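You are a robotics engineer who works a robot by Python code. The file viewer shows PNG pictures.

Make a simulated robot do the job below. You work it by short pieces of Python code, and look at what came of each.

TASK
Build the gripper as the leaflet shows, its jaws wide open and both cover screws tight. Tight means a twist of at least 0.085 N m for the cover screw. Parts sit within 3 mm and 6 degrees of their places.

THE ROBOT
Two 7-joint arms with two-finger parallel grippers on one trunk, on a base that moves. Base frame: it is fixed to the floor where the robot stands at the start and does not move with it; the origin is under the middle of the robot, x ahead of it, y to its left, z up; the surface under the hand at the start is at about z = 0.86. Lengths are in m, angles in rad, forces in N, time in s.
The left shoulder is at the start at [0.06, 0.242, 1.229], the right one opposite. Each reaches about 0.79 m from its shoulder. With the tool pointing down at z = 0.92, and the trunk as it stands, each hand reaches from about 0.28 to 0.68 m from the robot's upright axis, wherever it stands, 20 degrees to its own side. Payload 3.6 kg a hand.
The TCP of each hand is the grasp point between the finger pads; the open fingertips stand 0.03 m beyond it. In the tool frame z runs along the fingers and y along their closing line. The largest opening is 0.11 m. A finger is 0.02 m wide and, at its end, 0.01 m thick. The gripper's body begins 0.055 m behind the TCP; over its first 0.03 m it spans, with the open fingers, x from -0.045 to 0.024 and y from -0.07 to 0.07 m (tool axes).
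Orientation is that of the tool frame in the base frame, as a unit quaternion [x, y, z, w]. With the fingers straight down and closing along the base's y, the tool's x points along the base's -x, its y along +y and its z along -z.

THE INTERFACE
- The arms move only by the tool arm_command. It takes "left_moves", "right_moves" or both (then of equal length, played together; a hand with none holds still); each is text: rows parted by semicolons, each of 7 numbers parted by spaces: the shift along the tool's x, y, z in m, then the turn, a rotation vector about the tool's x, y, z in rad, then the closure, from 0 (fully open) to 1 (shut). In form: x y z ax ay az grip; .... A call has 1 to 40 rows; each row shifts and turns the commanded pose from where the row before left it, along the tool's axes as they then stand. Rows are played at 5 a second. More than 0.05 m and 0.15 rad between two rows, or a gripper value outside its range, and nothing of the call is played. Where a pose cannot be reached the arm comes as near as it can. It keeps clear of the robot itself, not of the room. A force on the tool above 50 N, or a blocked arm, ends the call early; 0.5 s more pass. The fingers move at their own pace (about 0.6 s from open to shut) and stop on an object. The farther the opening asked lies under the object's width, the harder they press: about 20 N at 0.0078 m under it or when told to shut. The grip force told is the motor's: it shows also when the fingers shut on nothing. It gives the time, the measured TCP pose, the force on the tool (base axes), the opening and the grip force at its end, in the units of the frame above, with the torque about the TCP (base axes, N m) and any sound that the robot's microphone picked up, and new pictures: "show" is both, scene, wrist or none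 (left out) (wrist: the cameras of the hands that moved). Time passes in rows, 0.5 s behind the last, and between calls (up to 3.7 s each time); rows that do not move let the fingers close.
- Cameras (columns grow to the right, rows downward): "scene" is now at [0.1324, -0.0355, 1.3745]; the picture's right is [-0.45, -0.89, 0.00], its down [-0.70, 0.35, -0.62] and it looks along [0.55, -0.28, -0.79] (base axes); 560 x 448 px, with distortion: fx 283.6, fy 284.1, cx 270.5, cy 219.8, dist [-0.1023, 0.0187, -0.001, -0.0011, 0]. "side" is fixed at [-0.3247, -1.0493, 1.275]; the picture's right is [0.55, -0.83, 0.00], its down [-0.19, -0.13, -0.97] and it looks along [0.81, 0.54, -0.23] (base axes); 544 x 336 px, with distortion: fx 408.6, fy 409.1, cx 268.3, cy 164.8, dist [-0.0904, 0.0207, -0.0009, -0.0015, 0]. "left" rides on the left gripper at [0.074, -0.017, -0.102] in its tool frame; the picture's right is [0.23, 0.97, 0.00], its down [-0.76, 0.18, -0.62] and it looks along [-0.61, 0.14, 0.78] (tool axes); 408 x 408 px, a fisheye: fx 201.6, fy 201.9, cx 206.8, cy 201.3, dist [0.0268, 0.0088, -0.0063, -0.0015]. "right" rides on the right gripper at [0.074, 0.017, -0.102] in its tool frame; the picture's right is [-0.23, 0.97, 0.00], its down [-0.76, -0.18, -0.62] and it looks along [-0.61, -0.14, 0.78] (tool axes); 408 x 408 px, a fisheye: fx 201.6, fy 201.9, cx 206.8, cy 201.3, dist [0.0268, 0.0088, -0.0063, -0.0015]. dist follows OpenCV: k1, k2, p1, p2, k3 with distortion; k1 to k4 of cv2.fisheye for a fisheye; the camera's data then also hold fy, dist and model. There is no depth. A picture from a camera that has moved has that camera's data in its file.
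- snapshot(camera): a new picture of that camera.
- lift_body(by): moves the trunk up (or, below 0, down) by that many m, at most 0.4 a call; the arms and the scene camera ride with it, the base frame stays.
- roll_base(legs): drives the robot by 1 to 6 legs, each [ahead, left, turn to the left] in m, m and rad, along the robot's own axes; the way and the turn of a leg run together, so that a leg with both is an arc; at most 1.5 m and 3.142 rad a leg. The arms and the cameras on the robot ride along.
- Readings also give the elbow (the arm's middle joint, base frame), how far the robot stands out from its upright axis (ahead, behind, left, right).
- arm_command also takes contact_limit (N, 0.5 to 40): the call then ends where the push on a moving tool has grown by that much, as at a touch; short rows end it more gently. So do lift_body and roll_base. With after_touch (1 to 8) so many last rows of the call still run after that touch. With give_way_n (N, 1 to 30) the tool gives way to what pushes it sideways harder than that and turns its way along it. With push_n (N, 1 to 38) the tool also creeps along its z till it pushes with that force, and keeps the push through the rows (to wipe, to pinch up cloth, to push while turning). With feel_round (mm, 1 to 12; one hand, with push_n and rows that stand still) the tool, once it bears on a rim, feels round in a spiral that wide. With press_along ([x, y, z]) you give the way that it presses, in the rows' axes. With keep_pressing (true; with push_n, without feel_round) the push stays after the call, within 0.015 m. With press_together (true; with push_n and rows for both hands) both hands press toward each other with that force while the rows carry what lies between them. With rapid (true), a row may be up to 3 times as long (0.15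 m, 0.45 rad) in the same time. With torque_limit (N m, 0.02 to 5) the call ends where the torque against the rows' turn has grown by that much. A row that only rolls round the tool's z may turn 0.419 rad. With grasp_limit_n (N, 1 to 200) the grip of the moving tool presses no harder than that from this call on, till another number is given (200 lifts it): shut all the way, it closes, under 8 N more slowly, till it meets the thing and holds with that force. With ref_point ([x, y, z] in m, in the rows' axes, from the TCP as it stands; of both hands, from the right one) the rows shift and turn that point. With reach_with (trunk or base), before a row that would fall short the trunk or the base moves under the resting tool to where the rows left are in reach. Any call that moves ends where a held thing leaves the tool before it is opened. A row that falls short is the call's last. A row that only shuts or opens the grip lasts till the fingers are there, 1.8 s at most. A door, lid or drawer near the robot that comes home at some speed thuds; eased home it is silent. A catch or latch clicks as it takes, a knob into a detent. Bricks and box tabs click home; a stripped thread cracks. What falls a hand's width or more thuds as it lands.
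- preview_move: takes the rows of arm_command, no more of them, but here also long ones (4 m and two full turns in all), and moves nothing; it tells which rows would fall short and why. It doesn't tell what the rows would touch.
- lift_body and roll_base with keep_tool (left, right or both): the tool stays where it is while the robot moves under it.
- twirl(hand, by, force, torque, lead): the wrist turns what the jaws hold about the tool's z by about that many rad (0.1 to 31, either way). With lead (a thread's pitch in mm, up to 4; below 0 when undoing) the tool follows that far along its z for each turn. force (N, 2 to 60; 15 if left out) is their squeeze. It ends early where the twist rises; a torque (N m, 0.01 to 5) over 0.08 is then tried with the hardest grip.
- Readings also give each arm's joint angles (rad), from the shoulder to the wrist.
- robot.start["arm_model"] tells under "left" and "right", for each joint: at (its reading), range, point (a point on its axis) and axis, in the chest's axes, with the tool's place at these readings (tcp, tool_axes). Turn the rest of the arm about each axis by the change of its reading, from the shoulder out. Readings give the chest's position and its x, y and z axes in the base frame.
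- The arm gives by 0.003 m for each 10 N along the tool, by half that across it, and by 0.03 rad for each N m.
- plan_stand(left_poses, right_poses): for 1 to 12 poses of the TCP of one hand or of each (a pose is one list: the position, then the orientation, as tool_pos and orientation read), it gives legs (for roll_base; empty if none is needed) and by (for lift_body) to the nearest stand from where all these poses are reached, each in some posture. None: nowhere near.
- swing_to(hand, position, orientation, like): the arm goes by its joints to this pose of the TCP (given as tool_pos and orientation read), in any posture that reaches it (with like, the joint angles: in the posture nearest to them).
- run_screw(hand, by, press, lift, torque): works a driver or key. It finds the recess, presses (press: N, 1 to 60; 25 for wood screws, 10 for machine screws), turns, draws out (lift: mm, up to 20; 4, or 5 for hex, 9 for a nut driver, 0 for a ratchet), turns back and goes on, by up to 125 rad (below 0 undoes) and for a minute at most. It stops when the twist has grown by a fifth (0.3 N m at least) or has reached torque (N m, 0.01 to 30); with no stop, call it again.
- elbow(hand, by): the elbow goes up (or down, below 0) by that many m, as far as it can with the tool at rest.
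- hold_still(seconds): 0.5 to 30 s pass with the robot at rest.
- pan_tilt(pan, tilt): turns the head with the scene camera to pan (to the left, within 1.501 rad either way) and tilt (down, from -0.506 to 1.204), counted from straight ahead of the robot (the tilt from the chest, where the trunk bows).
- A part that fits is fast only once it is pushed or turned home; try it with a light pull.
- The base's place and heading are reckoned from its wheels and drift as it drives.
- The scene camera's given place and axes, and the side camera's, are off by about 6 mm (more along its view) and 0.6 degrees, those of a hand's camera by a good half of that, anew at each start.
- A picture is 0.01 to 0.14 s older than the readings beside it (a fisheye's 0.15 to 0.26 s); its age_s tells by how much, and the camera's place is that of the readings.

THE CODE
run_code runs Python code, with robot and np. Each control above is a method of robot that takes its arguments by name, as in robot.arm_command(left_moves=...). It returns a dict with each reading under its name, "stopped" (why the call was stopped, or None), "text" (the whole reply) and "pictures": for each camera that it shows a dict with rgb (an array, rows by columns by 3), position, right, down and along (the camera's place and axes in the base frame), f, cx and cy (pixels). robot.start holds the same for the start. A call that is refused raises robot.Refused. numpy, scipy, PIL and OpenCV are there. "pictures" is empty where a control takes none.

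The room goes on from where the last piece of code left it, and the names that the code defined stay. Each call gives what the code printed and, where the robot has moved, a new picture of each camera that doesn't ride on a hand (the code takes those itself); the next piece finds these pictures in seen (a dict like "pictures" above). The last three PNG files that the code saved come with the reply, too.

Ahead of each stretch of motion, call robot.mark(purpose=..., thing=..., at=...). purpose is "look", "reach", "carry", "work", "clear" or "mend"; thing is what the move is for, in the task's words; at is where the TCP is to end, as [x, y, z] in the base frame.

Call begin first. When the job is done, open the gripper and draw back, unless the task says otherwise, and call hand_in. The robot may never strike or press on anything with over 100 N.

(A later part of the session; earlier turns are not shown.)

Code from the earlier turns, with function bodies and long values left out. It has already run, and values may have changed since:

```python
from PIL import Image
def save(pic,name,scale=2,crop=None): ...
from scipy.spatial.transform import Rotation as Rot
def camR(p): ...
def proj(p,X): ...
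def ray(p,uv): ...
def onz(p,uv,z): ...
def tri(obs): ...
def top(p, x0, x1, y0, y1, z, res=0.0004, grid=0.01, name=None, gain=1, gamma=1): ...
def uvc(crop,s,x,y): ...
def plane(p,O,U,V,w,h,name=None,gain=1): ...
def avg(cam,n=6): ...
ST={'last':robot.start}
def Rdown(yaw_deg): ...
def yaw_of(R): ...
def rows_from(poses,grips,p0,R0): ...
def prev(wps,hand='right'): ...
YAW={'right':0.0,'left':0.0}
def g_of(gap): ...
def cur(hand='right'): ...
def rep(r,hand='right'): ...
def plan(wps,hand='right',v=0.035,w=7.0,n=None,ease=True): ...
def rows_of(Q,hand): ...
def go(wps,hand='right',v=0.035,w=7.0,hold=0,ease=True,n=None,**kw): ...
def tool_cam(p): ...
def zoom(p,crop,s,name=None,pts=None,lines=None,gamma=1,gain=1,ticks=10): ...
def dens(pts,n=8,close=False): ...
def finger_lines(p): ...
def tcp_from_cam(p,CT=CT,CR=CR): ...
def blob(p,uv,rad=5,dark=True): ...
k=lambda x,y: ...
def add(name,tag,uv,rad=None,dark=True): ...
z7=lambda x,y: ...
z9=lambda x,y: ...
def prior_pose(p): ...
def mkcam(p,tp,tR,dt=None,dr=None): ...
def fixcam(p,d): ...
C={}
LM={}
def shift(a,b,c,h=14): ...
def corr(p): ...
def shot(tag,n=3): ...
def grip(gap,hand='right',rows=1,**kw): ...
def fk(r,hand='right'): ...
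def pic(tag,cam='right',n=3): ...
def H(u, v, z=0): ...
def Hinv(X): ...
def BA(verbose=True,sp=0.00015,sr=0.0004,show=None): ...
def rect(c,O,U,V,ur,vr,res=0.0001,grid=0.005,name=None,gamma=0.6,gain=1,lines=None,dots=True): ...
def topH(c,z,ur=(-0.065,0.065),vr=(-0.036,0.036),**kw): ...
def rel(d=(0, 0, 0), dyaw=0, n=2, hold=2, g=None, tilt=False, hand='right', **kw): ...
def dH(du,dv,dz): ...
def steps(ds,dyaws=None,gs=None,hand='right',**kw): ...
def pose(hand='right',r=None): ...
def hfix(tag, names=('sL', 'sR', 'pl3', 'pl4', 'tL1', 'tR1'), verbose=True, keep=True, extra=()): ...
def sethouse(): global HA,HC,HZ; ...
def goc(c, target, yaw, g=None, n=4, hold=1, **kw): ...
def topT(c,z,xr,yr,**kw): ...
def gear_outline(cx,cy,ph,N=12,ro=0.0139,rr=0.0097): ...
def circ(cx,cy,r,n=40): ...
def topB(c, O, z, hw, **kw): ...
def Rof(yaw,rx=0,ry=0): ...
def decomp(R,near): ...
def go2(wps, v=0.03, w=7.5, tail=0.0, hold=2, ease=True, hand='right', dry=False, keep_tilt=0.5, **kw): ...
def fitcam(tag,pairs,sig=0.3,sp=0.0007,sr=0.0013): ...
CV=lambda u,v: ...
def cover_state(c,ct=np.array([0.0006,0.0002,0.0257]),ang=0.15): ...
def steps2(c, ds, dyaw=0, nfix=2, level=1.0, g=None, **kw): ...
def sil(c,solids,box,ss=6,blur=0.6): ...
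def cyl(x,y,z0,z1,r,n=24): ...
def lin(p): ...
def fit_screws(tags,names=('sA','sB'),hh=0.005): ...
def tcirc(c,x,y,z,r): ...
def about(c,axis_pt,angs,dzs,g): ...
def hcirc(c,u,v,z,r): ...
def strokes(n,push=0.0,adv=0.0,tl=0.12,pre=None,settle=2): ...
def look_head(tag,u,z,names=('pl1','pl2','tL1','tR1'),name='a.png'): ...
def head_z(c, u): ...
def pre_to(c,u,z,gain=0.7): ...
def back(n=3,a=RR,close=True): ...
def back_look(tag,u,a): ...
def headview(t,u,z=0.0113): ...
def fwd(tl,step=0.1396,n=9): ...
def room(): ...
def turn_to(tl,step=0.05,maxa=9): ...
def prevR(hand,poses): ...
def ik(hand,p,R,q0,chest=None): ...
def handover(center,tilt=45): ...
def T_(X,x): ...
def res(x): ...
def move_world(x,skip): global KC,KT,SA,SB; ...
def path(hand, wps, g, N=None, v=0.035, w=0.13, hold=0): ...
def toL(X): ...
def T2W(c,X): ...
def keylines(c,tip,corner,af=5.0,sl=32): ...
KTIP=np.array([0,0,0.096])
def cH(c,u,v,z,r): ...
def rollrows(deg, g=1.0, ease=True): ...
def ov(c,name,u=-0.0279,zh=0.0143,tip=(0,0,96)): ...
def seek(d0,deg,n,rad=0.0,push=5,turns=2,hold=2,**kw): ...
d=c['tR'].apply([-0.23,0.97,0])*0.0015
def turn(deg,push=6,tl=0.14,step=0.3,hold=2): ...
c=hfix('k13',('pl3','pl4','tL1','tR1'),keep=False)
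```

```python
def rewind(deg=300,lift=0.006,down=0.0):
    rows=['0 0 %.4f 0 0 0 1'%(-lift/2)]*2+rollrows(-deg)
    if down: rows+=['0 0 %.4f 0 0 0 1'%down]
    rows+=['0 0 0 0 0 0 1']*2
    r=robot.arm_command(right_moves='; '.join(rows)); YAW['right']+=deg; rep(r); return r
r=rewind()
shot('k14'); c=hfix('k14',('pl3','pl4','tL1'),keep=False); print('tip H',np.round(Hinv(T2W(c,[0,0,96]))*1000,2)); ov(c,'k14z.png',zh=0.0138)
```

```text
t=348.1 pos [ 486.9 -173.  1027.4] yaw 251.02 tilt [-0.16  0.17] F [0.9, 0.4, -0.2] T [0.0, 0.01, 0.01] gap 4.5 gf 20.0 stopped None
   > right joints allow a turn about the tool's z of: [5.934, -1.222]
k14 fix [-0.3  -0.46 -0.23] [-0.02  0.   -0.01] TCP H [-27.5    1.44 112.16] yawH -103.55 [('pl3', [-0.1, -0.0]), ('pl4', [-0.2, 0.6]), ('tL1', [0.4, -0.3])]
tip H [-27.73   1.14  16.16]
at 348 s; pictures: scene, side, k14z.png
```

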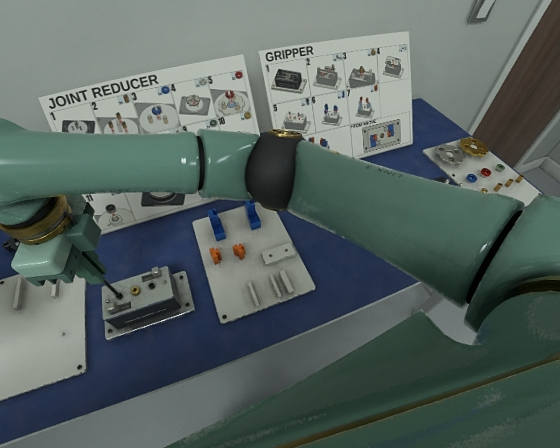

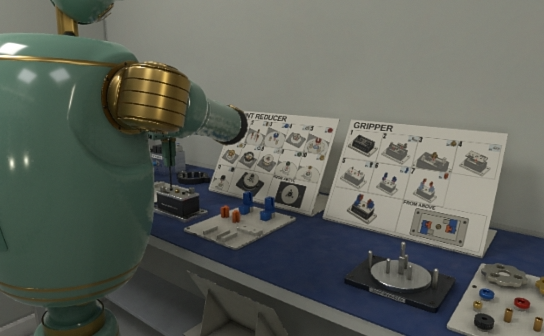

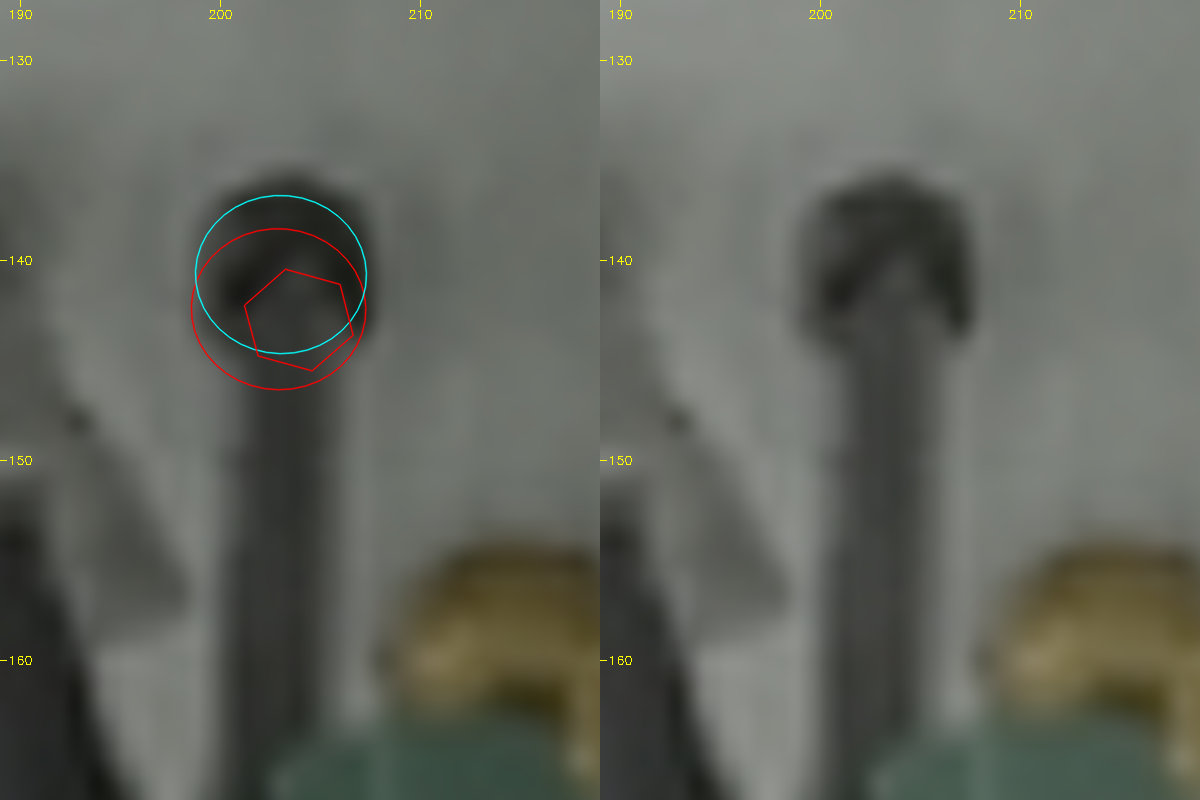

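```python
r=seek(dH(0,-0.3,0),24,6,rad=0.0004,push=5,turns=1,hold=1)
shot('k15'); c=hfix('k15',('pl3','pl4','tL1'),keep=False); z=Hinv(T2W(c,[0,0,96]))[2]; print('tip H',np.round(Hinv(T2W(c,[0,0,96]))*1000,2)); ov(c,'k15z.png',zh=0.0138)
if z<0.0130:
    r=turn(YAW['right']+50)
    shot('k16'); c=hfix('k16',('pl3','pl4','tL1','tR1'),keep=False); print('tip H',np.round(Hinv(T2W(c,[0,0,96]))*1000,2)); ov(c,'k16z.png',zh=0.013)
```

```text
t=349.9 pos [ 485.8 -172.8 1022.6] yaw 227.10 tilt [ 0.1  -0.08] F [0.3, 0.2, 5.5] T [0.0, -0.05, -0.01] gap 4.5 gf 19.7 stopped None
   > right joints allow a turn about the tool's z of: [5.411, -1.571]
tip H [-27.96   0.71  11.57]
k15 fix [-0.91  0.07  0.29] [0.01 0.03 0.01] TCP H [-28.06  -0.39 107.87] yawH -127.45 [('pl3', [-0.1, -0.1]), ('pl4', [-0.0, 0.1]), ('tL1', [-0.1, 0.4])]
tip H [-27.96  -0.25  11.87]
t=353.8 pos [ 486.  -172.2 1022. ] yaw -50.03 tilt [0.04 0.17] F [-0.4, 1.0, 5.6] T [0.04, 0.0, 0.0] gap 4.5 gf 19.7 stopped None
   > right joints allow a turn about the tool's z of: [0.698, -6.283]
tip H [-28.96   0.8   10.95] turned 277.1 [2.1, -0.264, -2.101, 1.381, 2.51, -1.271, 2.595]
k16 fix [-2.06 -0.25  0.01] [-0.02  0.03  0.31] TCP H [-28.23  -1.26 106.96] yawH -44.28 [('pl3', [-0.3, -0.2]), ('pl4', [0.2, -0.7]), ('tL1', [-1.4, 0.1]), ('tR1', [1.9, 1.6])]
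tip H [-28.48  -1.28  10.96]
at 354 s; pictures: scene, side, k15z.png, k16z.png
```

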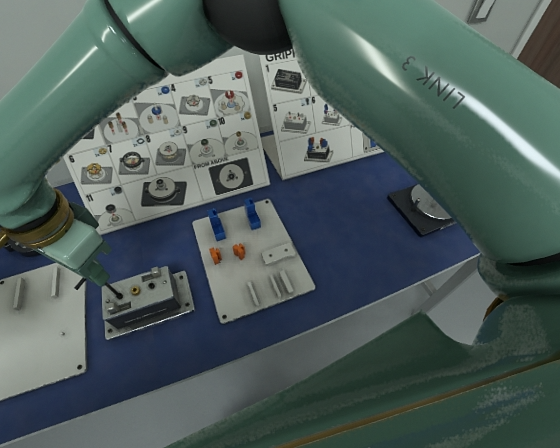

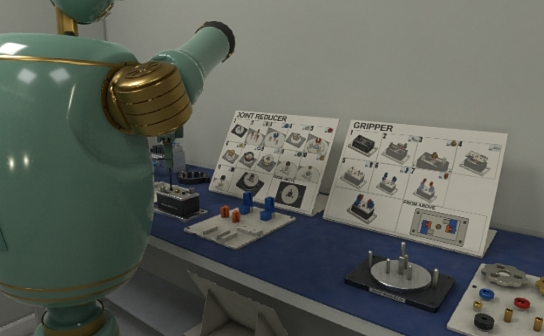

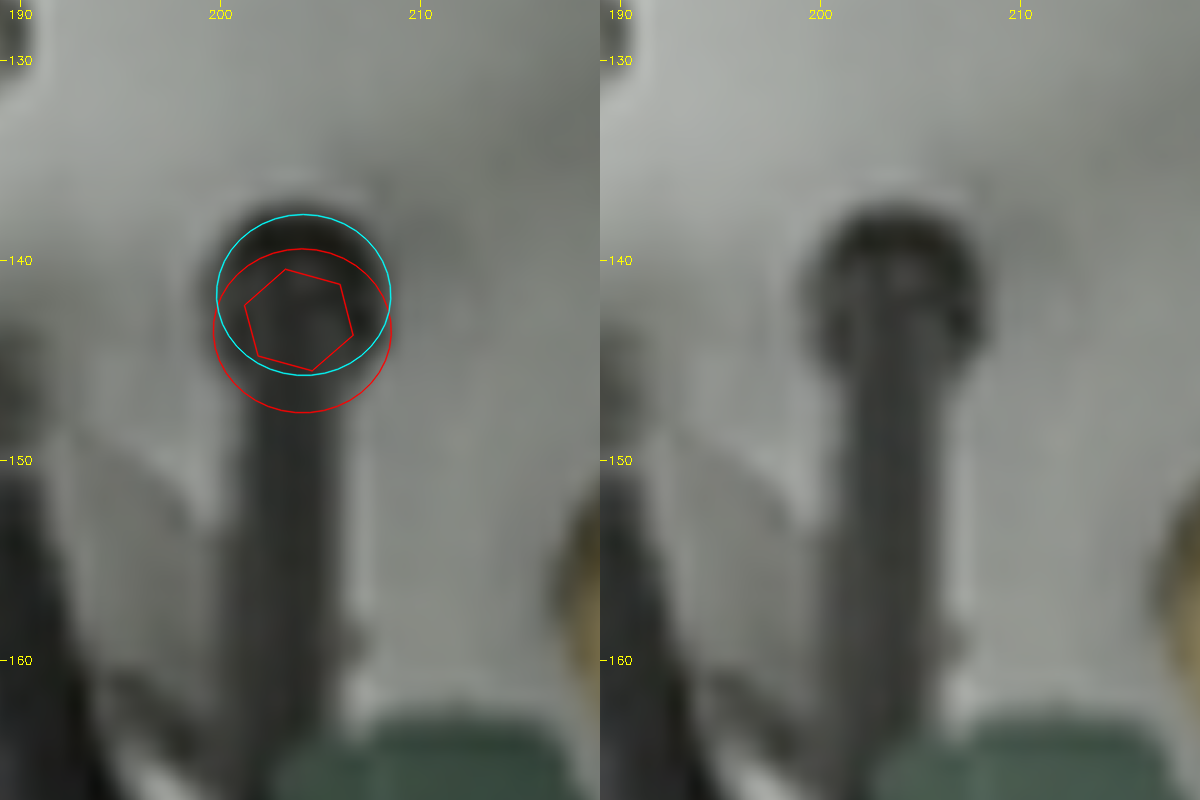

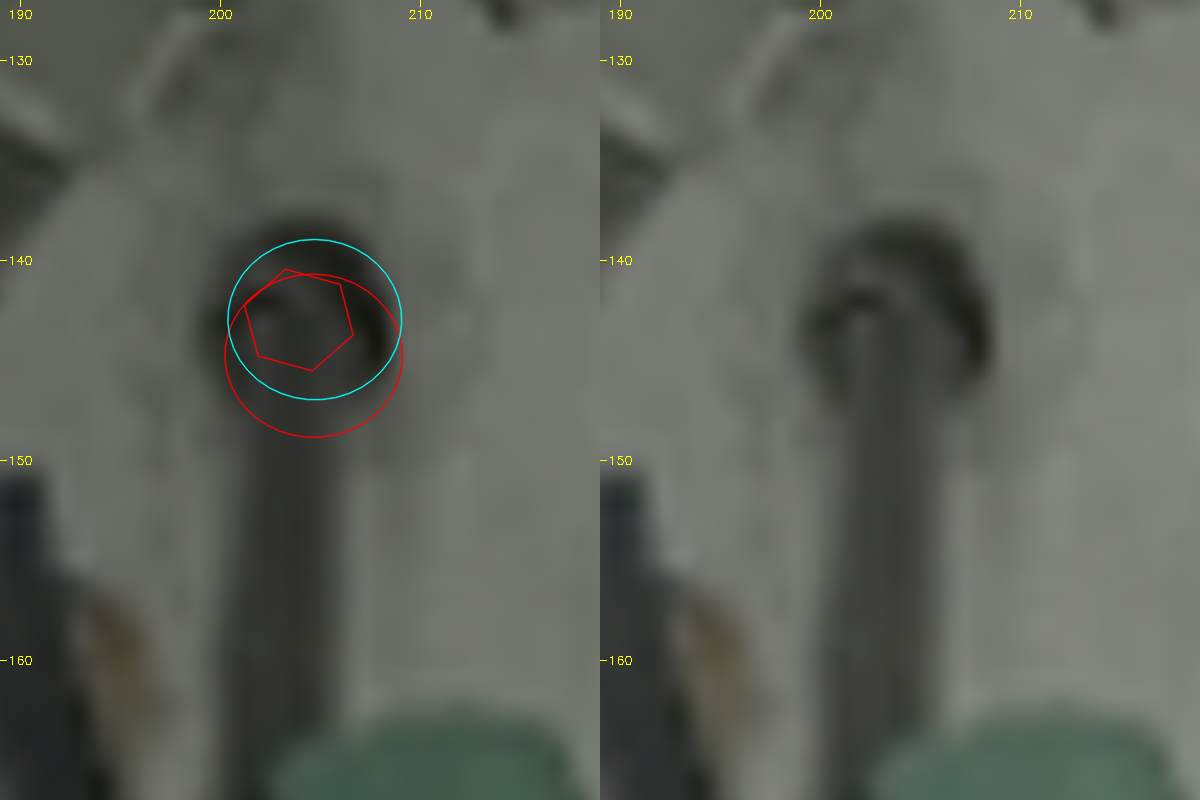

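```python
def tipz(tag,names):
    shot(tag); c=hfix(tag,names,keep=False,verbose=False); t=Hinv(T2W(c,[0,0,96]))*1000; print(tag,'tip H',np.round(t,2)); return c,t
r=rewind()
c,t=tipz('k17',('pl3','pl4','tL1')); ov(c,'k17z.png',zh=0.013)
r=seek(dH(0,0,0),24,6,rad=0.0004,push=5,turns=1,hold=1)
c,t=tipz('k18',('pl3','pl4','tL1'))
if t[2]<11.6:
    r=turn(YAW['right']+50,tl=0.1)
    c,t=tipz('k19',('pl3','pl4','tL1')); ov(c,'k19z.png',zh=0.012)
else: ov(c,'k18z.png',zh=0.013)
```

```text
t=357.6 pos [ 486.7 -173.9 1025.7] yaw 250.06 tilt [0.1  0.26] F [-0.1, 0.5, -0.5] T [0.02, 0.01, 0.0] gap 4.5 gf 19.3 stopped None
   > right joints allow a turn about the tool's z of: [5.934, -1.222]
k17 tip H [-27.1    0.4   14.55]
t=359.3 pos [ 484.8 -172.6 1020.1] yaw 225.70 tilt [0.09 0.1 ] F [0.7, -0.1, 4.0] T [0.04, -0.03, -0.02] gap 4.5 gf 20.0 stopped None
   > right joints allow a turn about the tool's z of: [5.411, -1.571]
tip H [-28.36  -0.24   9.07]
k18 tip H [-27.55  -0.39   8.79]
t=362.1 pos [ 486.5 -171.7 1018.9] yaw 58.36 tilt [-0.07  0.27] F [0.5, 0.1, 1.0] T [0.0, -0.03, -0.01] gap 4.9 gf 20.1 stopped stopped in row 12 (right hand): the torque grew by the amount asked; the commanded pose is now the measured one
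   > right joints allow a turn about the tool's z of: [2.618, -4.538]
   > stopped in row 12 (right hand): the torque grew by the amount asked; the commanded pose is now the measured one
tip H [-29.61   1.03   7.87] turned 167.3 [1.81, -0.155, -1.768, 1.381, 2.232, -1.649, 0.974]
k19 tip H [-30.33   1.1    7.74]
at 362 s; pictures: scene, side, k17z.png, k19z.png
```

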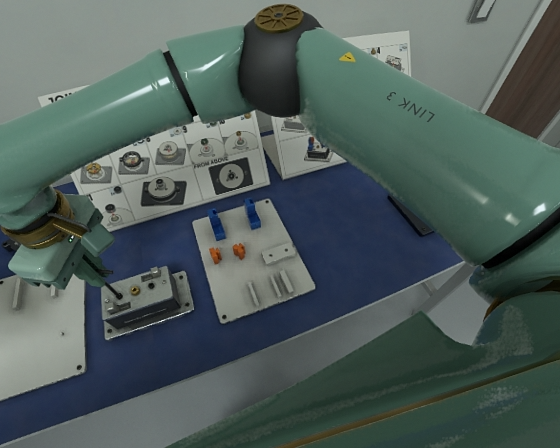

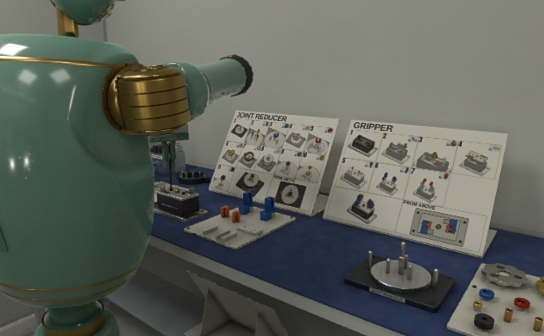

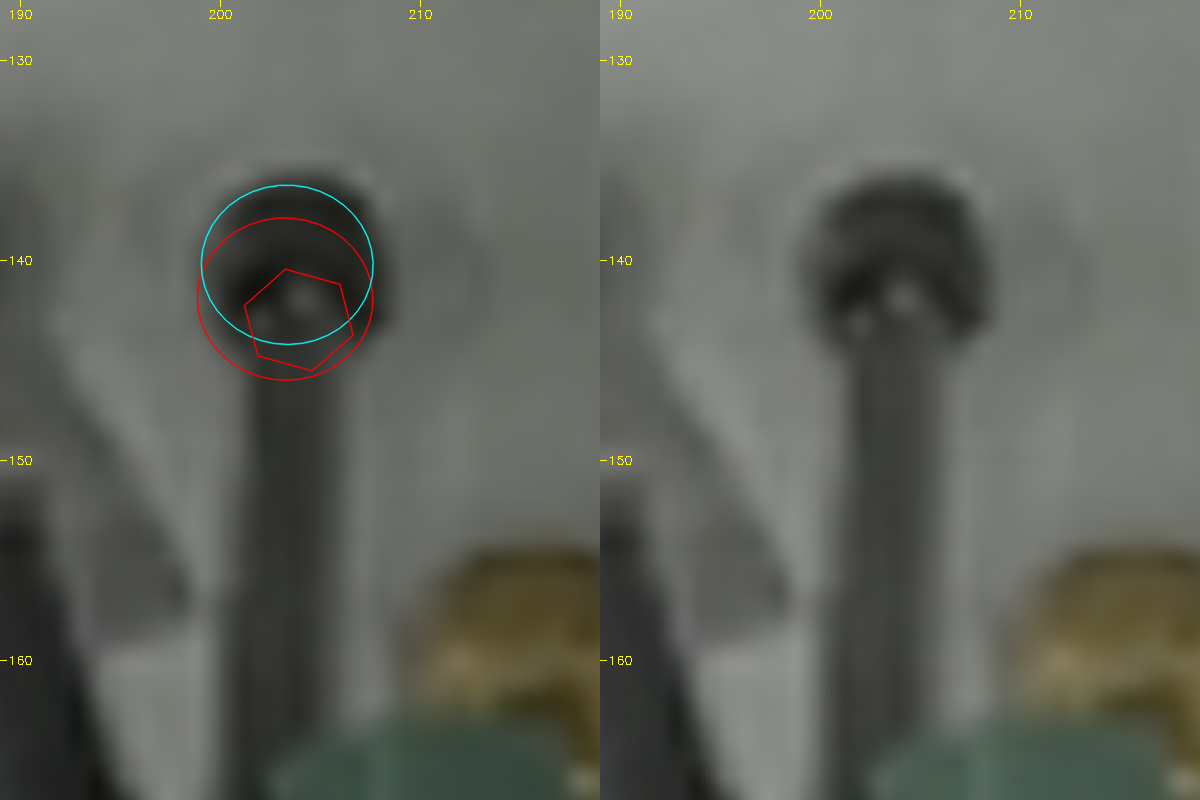

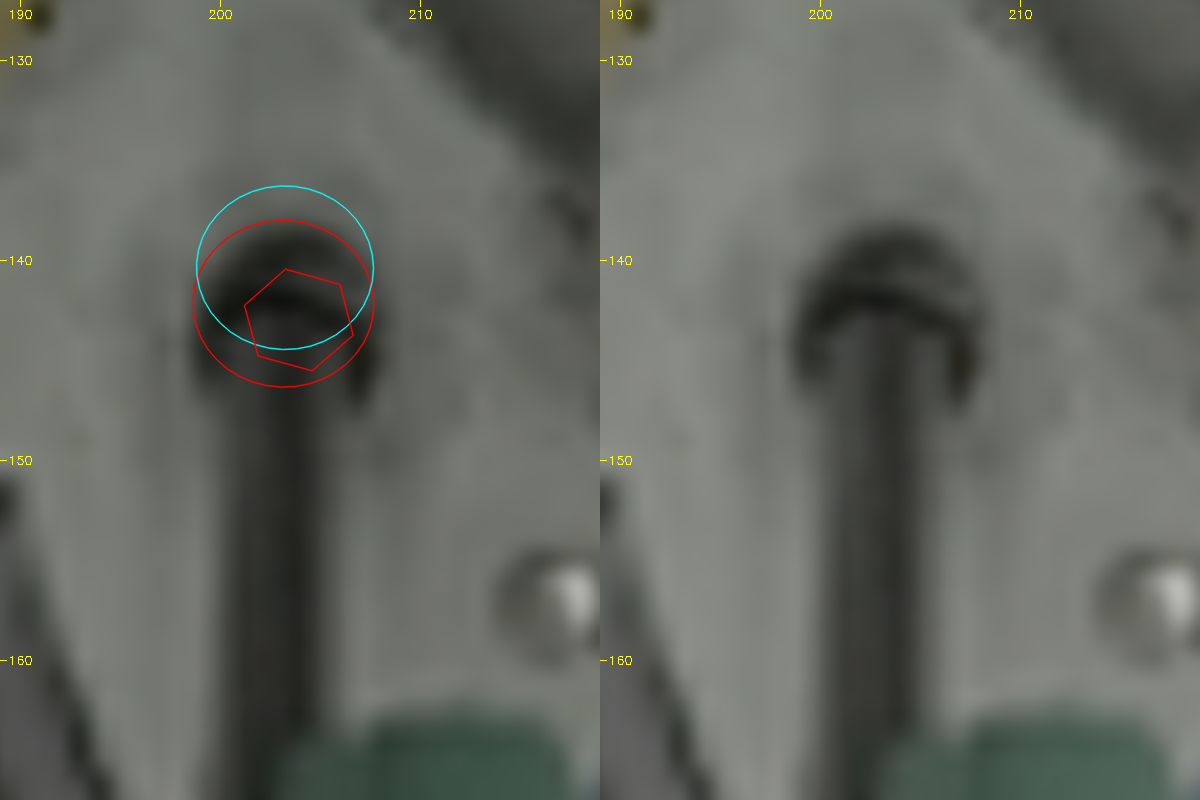

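```python
c=C['k19']; c0=C['k16']
kl_=keylines(c,(0,0,96),(0,0,4))
a=zoom(c,(170,125,230,205),10,None,lines=[kl_[0],kl_[-1]],gamma=0.6); b=zoom(c0,(170,125,230,205),10,None,lines=[kl_[0],kl_[-1]],gamma=0.6)
Image.fromarray(np.hstack([a,b])).save('k19k.png')
print(r['text'][-700:])
```

```text
act_force: [0.5, 0.1, 1.0]
right_torque: [0.0, -0.03, -0.01]
right_finger_gap: 0.0049
right_gripper_force: 20.1
right_joint angles: [1.81, -0.155, -1.768, 1.381, 2.232, -1.649, 0.974]
right_elbow: [0.4349, -0.457, 1.2613]
right joints allow a turn about the tool's z of: [2.618, -4.538]
trunk travel left (down, up): [-0.342, 0.422]
robot x, y, heading: [0.0762, -0.2874, -0.008]
stands out: [0.47, 0.301, 0.614, 0.303]
chest position: [0.1168, -0.2854, 1.2283]
chest axes: [[0.9935, -0.0118, -0.1132], [0.0118, 0.9999, -0.0001], [0.1132, -0.0012, 0.9936]]
head pan, tilt: [-0.464, 0.904]
stopped in row 12 (right hand): the torque grew by the amount asked; the commanded pose is now the measured one
at 362 s; pictures: k19k.png
```

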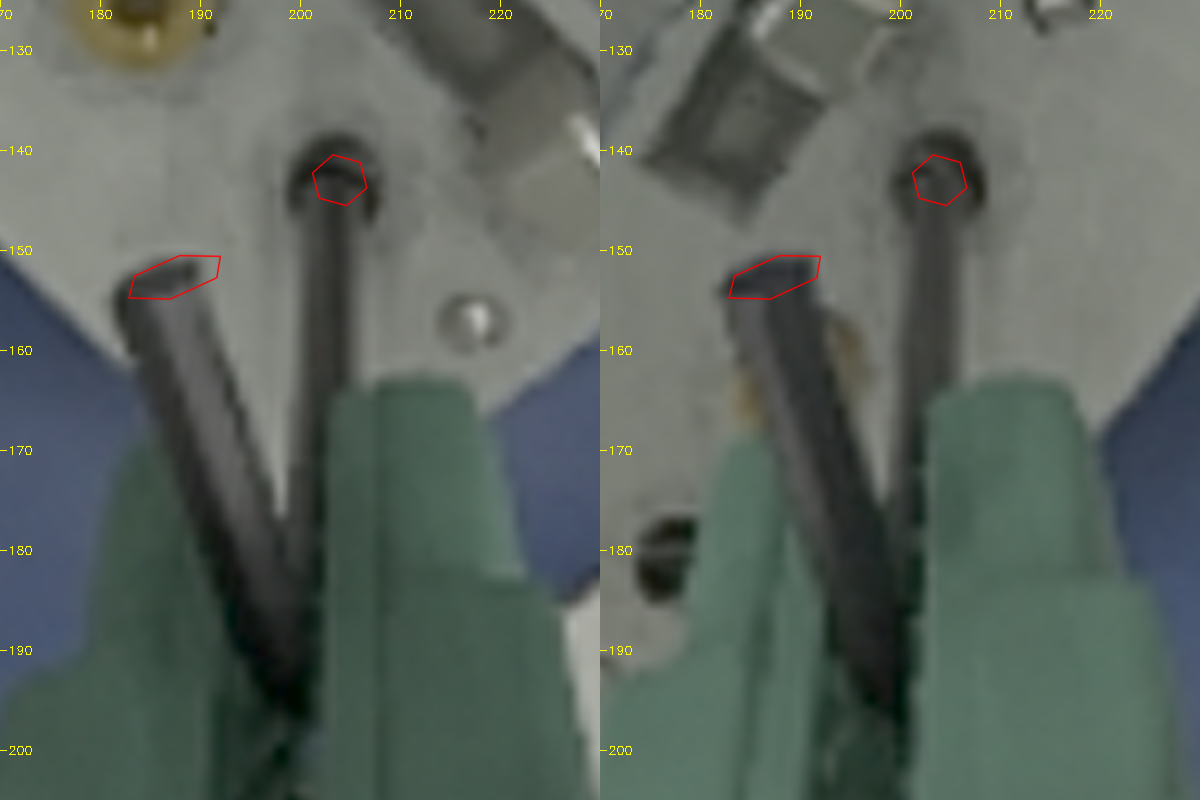

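```python
def creep(rad,n,tl=0.15,push=5,hold=4):
    rows=['0 0 0 0 0 %.4f 1'%(rad/n)]*n+['0 0 0 0 0 0 1']*hold
    y0=yaw_of(pose()[1]); r=robot.arm_command(right_moves='; '.join(rows),push_n=push,torque_limit=tl); rep(r); print('   dyaw %.2f'%((yaw_of(pose()[1])-y0+180)%360-180)); return r
r=creep(0.06,3)
print(r['text'][-900:])
```

```text
t=363.9 pos [ 486.6 -172.6 1018. ] yaw 54.75 tilt [-0.17  0.21] F [-1.0, 0.7, 3.8] T [-0.01, 0.06, 0.01] gap 4.6 gf 19.4 stopped None
   > right joints allow a turn about the tool's z of: [2.443, -4.538]
   dyaw -3.61
0.0, -0.02, 0.02]
left_finger_gap: 0.0258
left_gripper_force: 0.1
left_joint angles: [0.771, 1.438, -0.749, 1.899, 2.663, -1.546, -0.904]
left_elbow: [0.1972, 0.2619, 1.194]
right_tool_pos: [0.4858, -0.1727, 1.0181]
right_orientation: [-0.46, 0.888, 0.003, -0.001]
right_contact_force: [-1.0, 0.7, 3.8]
right_mean force: [-0.12, 0.31, 4.66]
right_torque: [-0.01, 0.06, 0.01]
right_finger_gap: 0.0046
right_gripper_force: 19.4
right_joint angles: [1.817, -0.157, -1.778, 1.379, 2.241, -1.639, 1.026]
right_elbow: [0.436, -0.454, 1.2612]
right joints allow a turn about the tool's z of: [2.443, -4.538]
trunk travel left (down, up): [-0.342, 0.422]
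robot x, y, heading: [0.0762, -0.2873, -0.008]
stands out: [0.47, 0.301, 0.614, 0.303]
chest position: [0.1166, -0.2852, 1.2284]
chest axes: [[0.9935, -0.0117, -0.113], [0.0117, 0.9999, -0.0003], [0.113, -0.0011, 0.9936]]
head pan, tilt: [-0.464, 0.904]
at 364 s; pictures: scene, side
```

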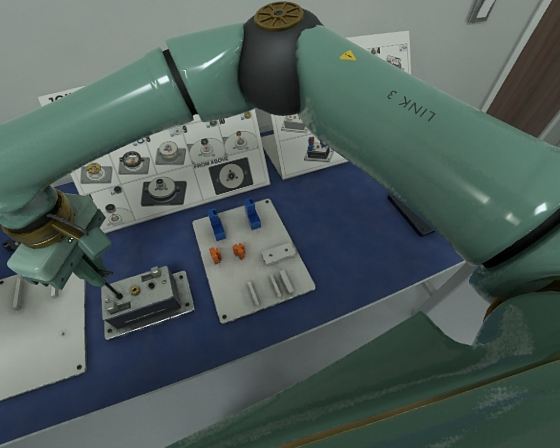

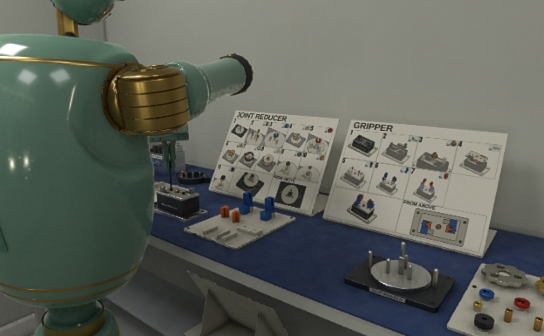

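```python
r=creep(0.75,25,tl=0.1,hold=2)
c,t=tipz('k20',('pl1','pl2','tR1'))
a=zoom(c,(170,125,230,205),10,None,lines=[kl_[0],kl_[-1]],gamma=0.6); Image.fromarray(a).save('k20k.png')
```

```text
t=365.4 pos [ 486.8 -171.9 1018.4] yaw 49.21 tilt [-0.29  0.13] F [-0.3, -0.4, 1.9] T [-0.05, 0.02, 0.07] gap 4.7 gf 19.9 stopped stopped in row 5 (right hand): the torque grew by the amount asked; the commanded pose is now the measured one
   > right joints allow a turn about the tool's z of: [2.443, -4.712]
   > stopped in row 5 (right hand): the torque grew by the amount asked; the commanded pose is now the measured one
   dyaw -5.53
k20 tip H [-28.88  -0.29   7.31]
at 365 s; pictures: scene, side, k20k.png
```

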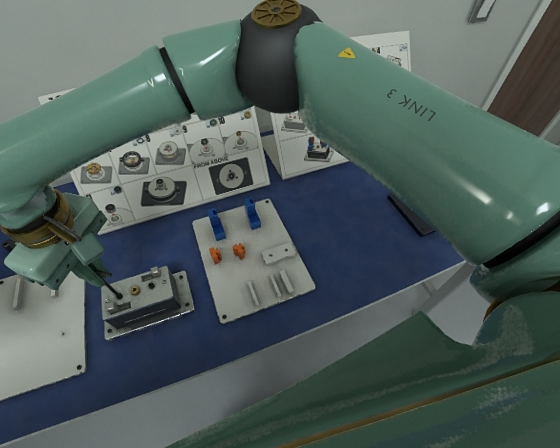

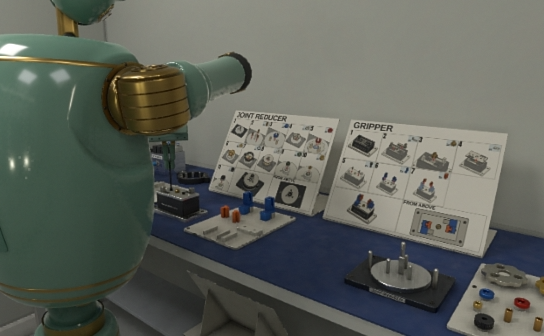

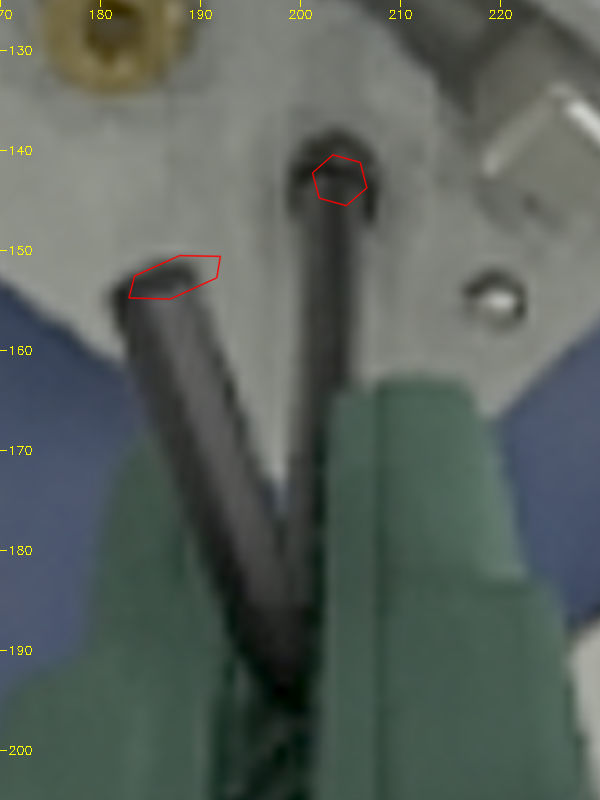

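```python
r=creep(0.03,2,tl=0.12,hold=2)
r=robot.hold_still(seconds=0.5); rep(r)
```

```text
t=366.8 pos [ 486.5 -171.7 1018.3] yaw 47.60 tilt [-0.49 -0.1 ] F [-0.2, -0.7, 3.3] T [-0.06, 0.04, 0.05] gap 4.7 gf 20.0 stopped None
   > right joints allow a turn about the tool's z of: [2.269, -4.712]
   dyaw -1.61
t=367.3 pos [ 486.5 -171.7 1018.3] yaw 47.60 tilt [-0.48 -0.11] F [-1.1, -1.6, 3.9] T [-0.01, 0.07, 0.1] gap 4.7 gf 19.5 stopped None
at 367 s; pictures: scene, side
```

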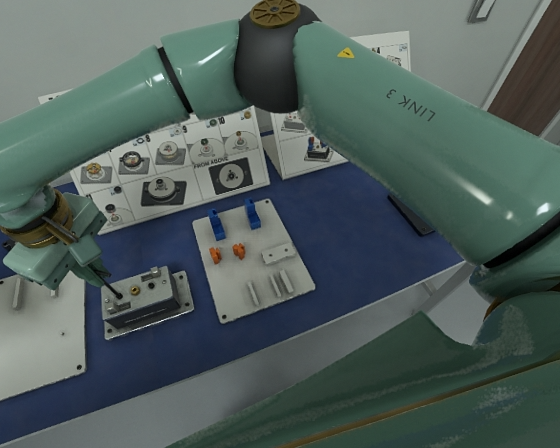

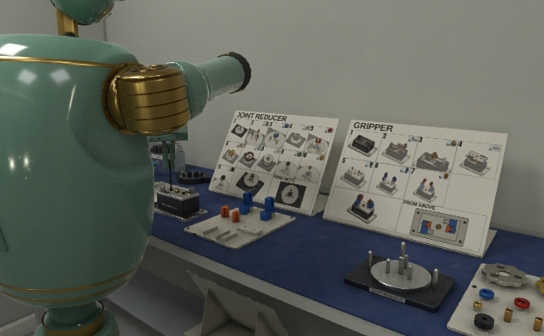

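```python
for i in range(3):
    s=robot.snapshot(camera='right'); print({k:v for k,v in s.items() if k!='pictures'})
print(r['text'])
```

```text
{'stopped': None, 'text': 'taken', 'taken': ''}
{'stopped': None, 'text': 'taken', 'taken': ''}
{'stopped': None, 'text': 'taken', 'taken': ''}
time_s: 367.3
left_tool_pos: [0.4587, 0.0346, 1.0388]
left_orientation: [0.681, 0.624, -0.282, 0.258]
left_contact_force: [-0.2, 0.3, 0.3]
left_mean force: [-0.19, 0.33, -0.41]
left_torque: [0.02, 0.01, 0.03]
left_finger_gap: 0.0258
left_gripper_force: 0.0
left_joint angles: [0.771, 1.438, -0.749, 1.899, 2.663, -1.546, -0.904]
left_elbow: [0.1955, 0.2634, 1.1917]
right_tool_pos: [0.4867, -0.1715, 1.0181]
right_orientation: [-0.404, 0.915, 0.001, -0.004]
right_contact_force: [-1.1, -1.6, 3.9]
right_mean force: [-0.7, -1.27, 3.9]
right_torque: [-0.01, 0.07, 0.1]
right_finger_gap: 0.0047
right_gripper_force: 19.5
right_joint angles: [1.833, -0.168, -1.799, 1.363, 2.264, -1.625, 1.133]
right_elbow: [0.4342, -0.4514, 1.2643]
trunk travel left (down, up): [-0.342, 0.421]
robot x, y, heading: [0.0762, -0.2874, -0.008]
stands out: [0.469, 0.301, 0.614, 0.303]
chest position: [0.1165, -0.2854, 1.2284]
chest axes: [[0.9935, -0.0117, -0.1129], [0.0118, 0.9999, -0.0001], [0.1129, -0.0013, 0.9936]]
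head pan, tilt: [-0.464, 0.904]
at 367 s; pictures: none, as the robot has not moved
```

```python
def readT(n=2):
    T=[ST['last']['right_torque'][2]]
    for i in range(n):
        r=robot.hold_still(seconds=0.5); ST['last']=r; T.append(r['right_torque'][2])
        if 'sound' in r['text'].lower(): print(r['text'])
    print('Tz',T,'mean %.3f'%np.mean(T),'gap',r['right_finger_gap'],'yaw %.2f'%yaw_of(pose()[1]),r['right_mean force']); return np.mean(T)
r=creep(0.09,3,tl=0.09,hold=2); readT()
```

```text
t=369.3 pos [ 486.6 -172.1 1018.8] yaw 42.57 tilt [-0.28  0.04] F [-0.5, -0.5, 4.5] T [-0.04, 0.03, 0.15] gap 4.8 gf 19.9 stopped None
   > right joints allow a turn about the tool's z of: [2.269, -4.712]
   dyaw -5.03
Tz [0.15, 0.09, 0.13] mean 0.123 gap 0.0047 yaw 42.47 [-0.46, -0.39, 4.69]
at 370 s; pictures: scene, side
```

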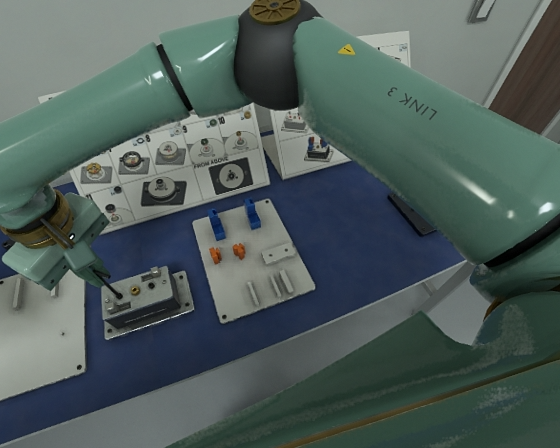

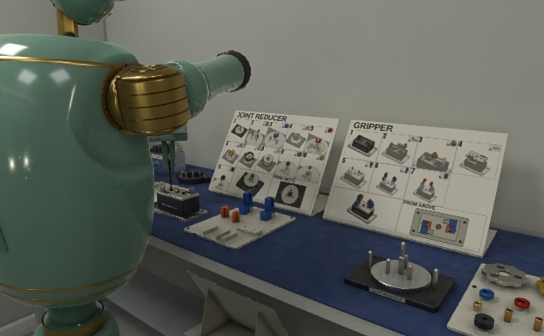

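```python
r=creep(0.05,2,tl=0.08,hold=2); readT(2)
c,t=tipz('k21',('pl1','pl2','tR1'))
a=zoom(c,(170,125,230,205),10,None,lines=[kl_[0],kl_[-1]],gamma=0.6); Image.fromarray(a).save('k21k.png')
```

```text
t=371.3 pos [ 486.5 -171.5 1018.6] yaw 41.30 tilt [-0.43 -0.14] F [-0.5, -0.6, 1.9] T [-0.02, 0.03, 0.08] gap 4.7 gf 20.0 stopped stopped in row 3 (right hand): the torque grew by the amount asked; the commanded pose is now the measured one
   > right joints allow a turn about the tool's z of: [2.269, -4.887]
   > stopped in row 3 (right hand): the torque grew by the amount asked; the commanded pose is now the measured one
   dyaw -1.17
Tz [0.08, 0.06, 0.06] mean 0.067 gap 0.0047 yaw 41.25 [-0.5, -0.95, 1.35]
k21 tip H [-29.11   0.06   7.78]
at 372 s; pictures: scene, side, k21k.png
```

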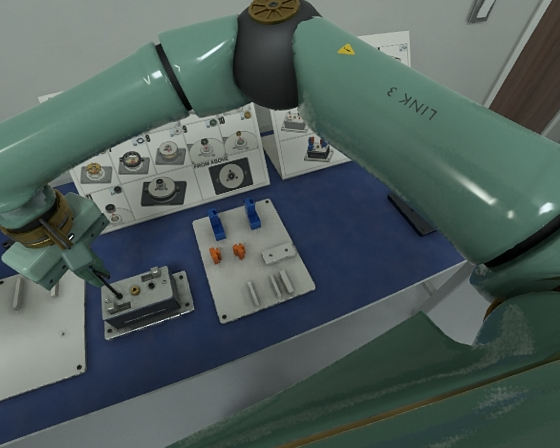

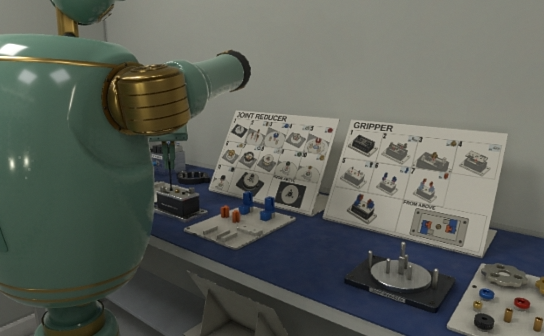

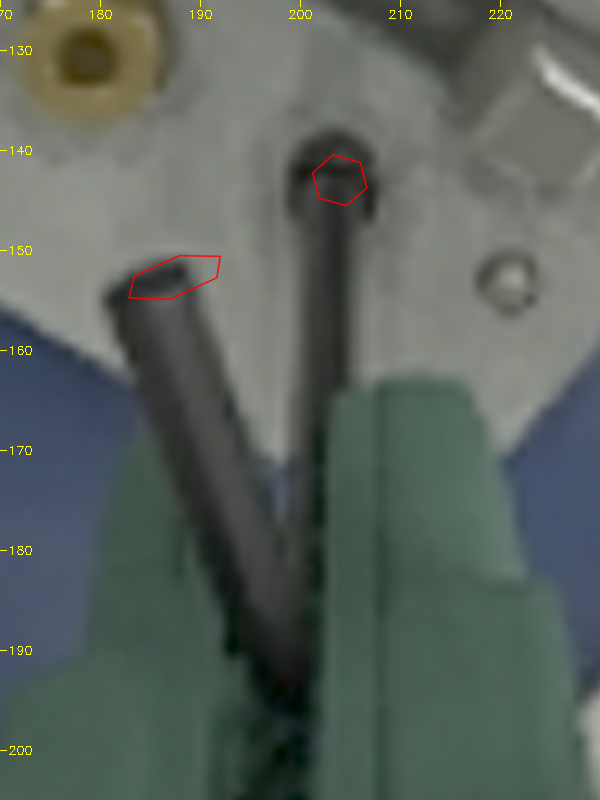

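```python
tgt=H(0.0279,0.0003,0.0111+0.096+0.003)
robot.mark(purpose='carry',thing='hex key to the right cover screw',at=tgt.tolist())
p0,R0=c['tp'],c['tR']; y0=YAW['right']
up=np.array([0,0,1.])
ps=[(p0,Rot.from_euler('z',2.5,degrees=True)*R0),(p0+up*0.003,Rot.from_euler('z',3.5,degrees=True)*R0),(p0+up*0.007,Rdown(y0+4))]
a=p0+up*0.011; b=tgt+up*0.004; N=12
for i in range(1,N+1):
    f=i/N; s=0.5-0.5*np.cos(np.pi*f); ps.append((a+(b-a)*s,Rdown(y0+4+(130-y0-4)*f)))
ps+=[(tgt+up*0.0015,Rdown(130)),(tgt,Rdown(130)),(tgt,Rdown(130)),(tgt,Rdown(130))]
r=robot.arm_command(right_moves=rows_from(ps,[1]*len(ps),p0,R0)); YAW['right']=130; rep(r)
c,t=tipz('k22',('pl1','pl2','tR1')); ov(c,'k22z.png',u=0.0279,zh=0.0111)
zoom(c,(150,90,270,210),7,'k22.png',gamma=0.7,lines=[kl_[0],kl_[-1]])
```

```text
t=376.2 pos [ 482.9 -227.7 1024.4] yaw 129.72 tilt [-0.13 -0.05] F [0.1, 0.3, 0.1] T [0.0, -0.01, 0.02] gap 4.6 gf 20.0 stopped None
   > right joints allow a turn about the tool's z of: [3.84, -3.316]
k22 tip H [27.54  2.08 13.36]
at 376 s; pictures: scene, side, k22z.png, k22.png
```

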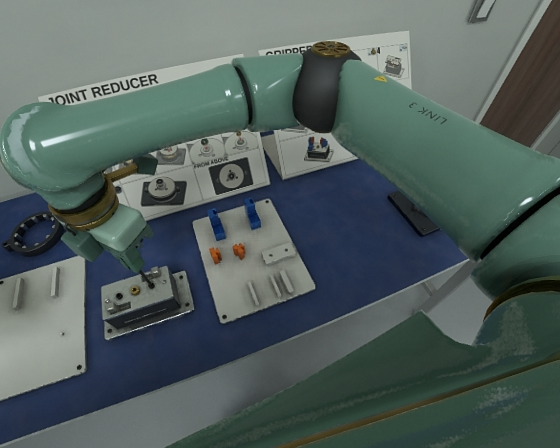

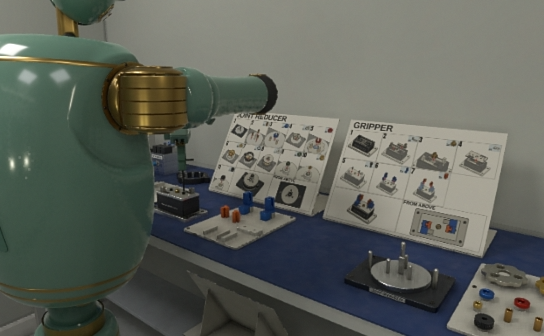

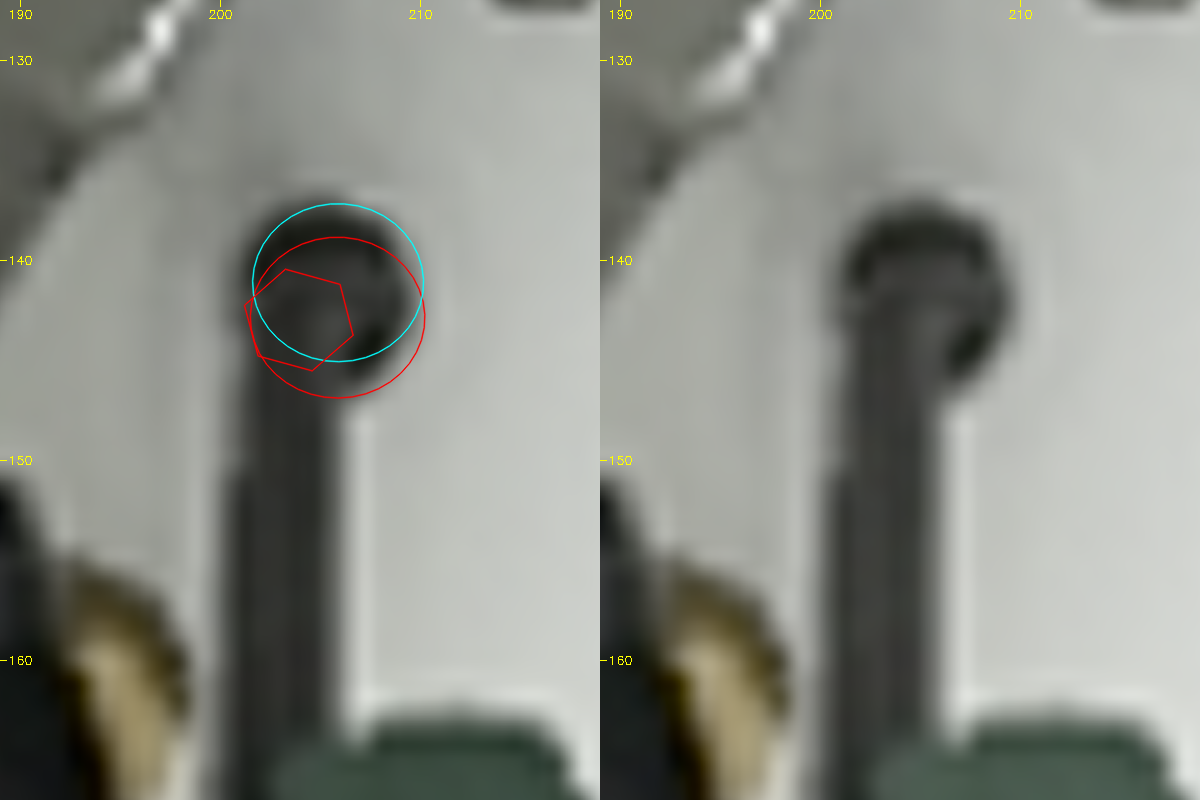

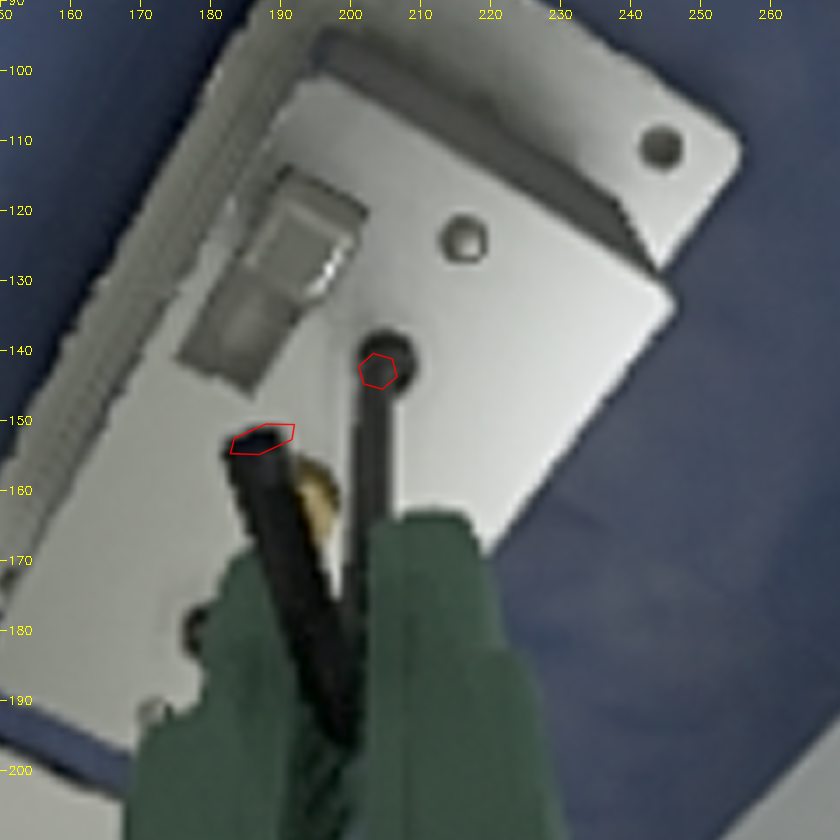

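```python
robot.mark(purpose='work',thing='right cover screw',at=H(0.0279,0,0.0078+0.096).tolist())
d=c['tR'].apply([-0.00095,0.00162,0]); d[2]=0
r=steps([d*0.6,d*0.4],gs=[1,1])
r=seek(d*0,66,16,rad=0.0005,push=4,turns=2,hold=1,torque_limit=0.1)
c,t=tipz('k23',('pl1','pl2','tR1')); ov(c,'k23z.png',u=0.0279,zh=0.0111)
```

```text
t=377.1 pos [ 480.3 -228.9 1024.6] yaw 129.72 tilt [-0.12 -0.04] F [0.2, -0.2, -0.2] T [0.0, 0.0, -0.03] gap 4.6 gf 20.3 stopped None
   > right joints allow a turn about the tool's z of: [3.84, -3.316]
   moved [-2.59 -1.22  0.17] asked [-1.85 -0.3   0.  ] H [ 28.29   0.47 109.58] yawH 135.16
t=382.3 pos [ 480.2 -228.3 1018.1] yaw 68.87 tilt [ 0.2 -0.1] F [0.2, 0.1, 1.5] T [0.0, 0.02, 0.03] gap 4.6 gf 20.3 stopped stopped in row 16 (right hand): the torque grew by the amount asked; the commanded pose is now the measured one
   > right joints allow a turn about the tool's z of: [2.793, -4.363]
   > stopped in row 16 (right hand): the torque grew by the amount asked; the commanded pose is now the measured one
tip H [27.85  0.66  7.09]
k23 tip H [27.97 -0.73  7.16]
at 382 s; pictures: scene, side, k23z.png
```

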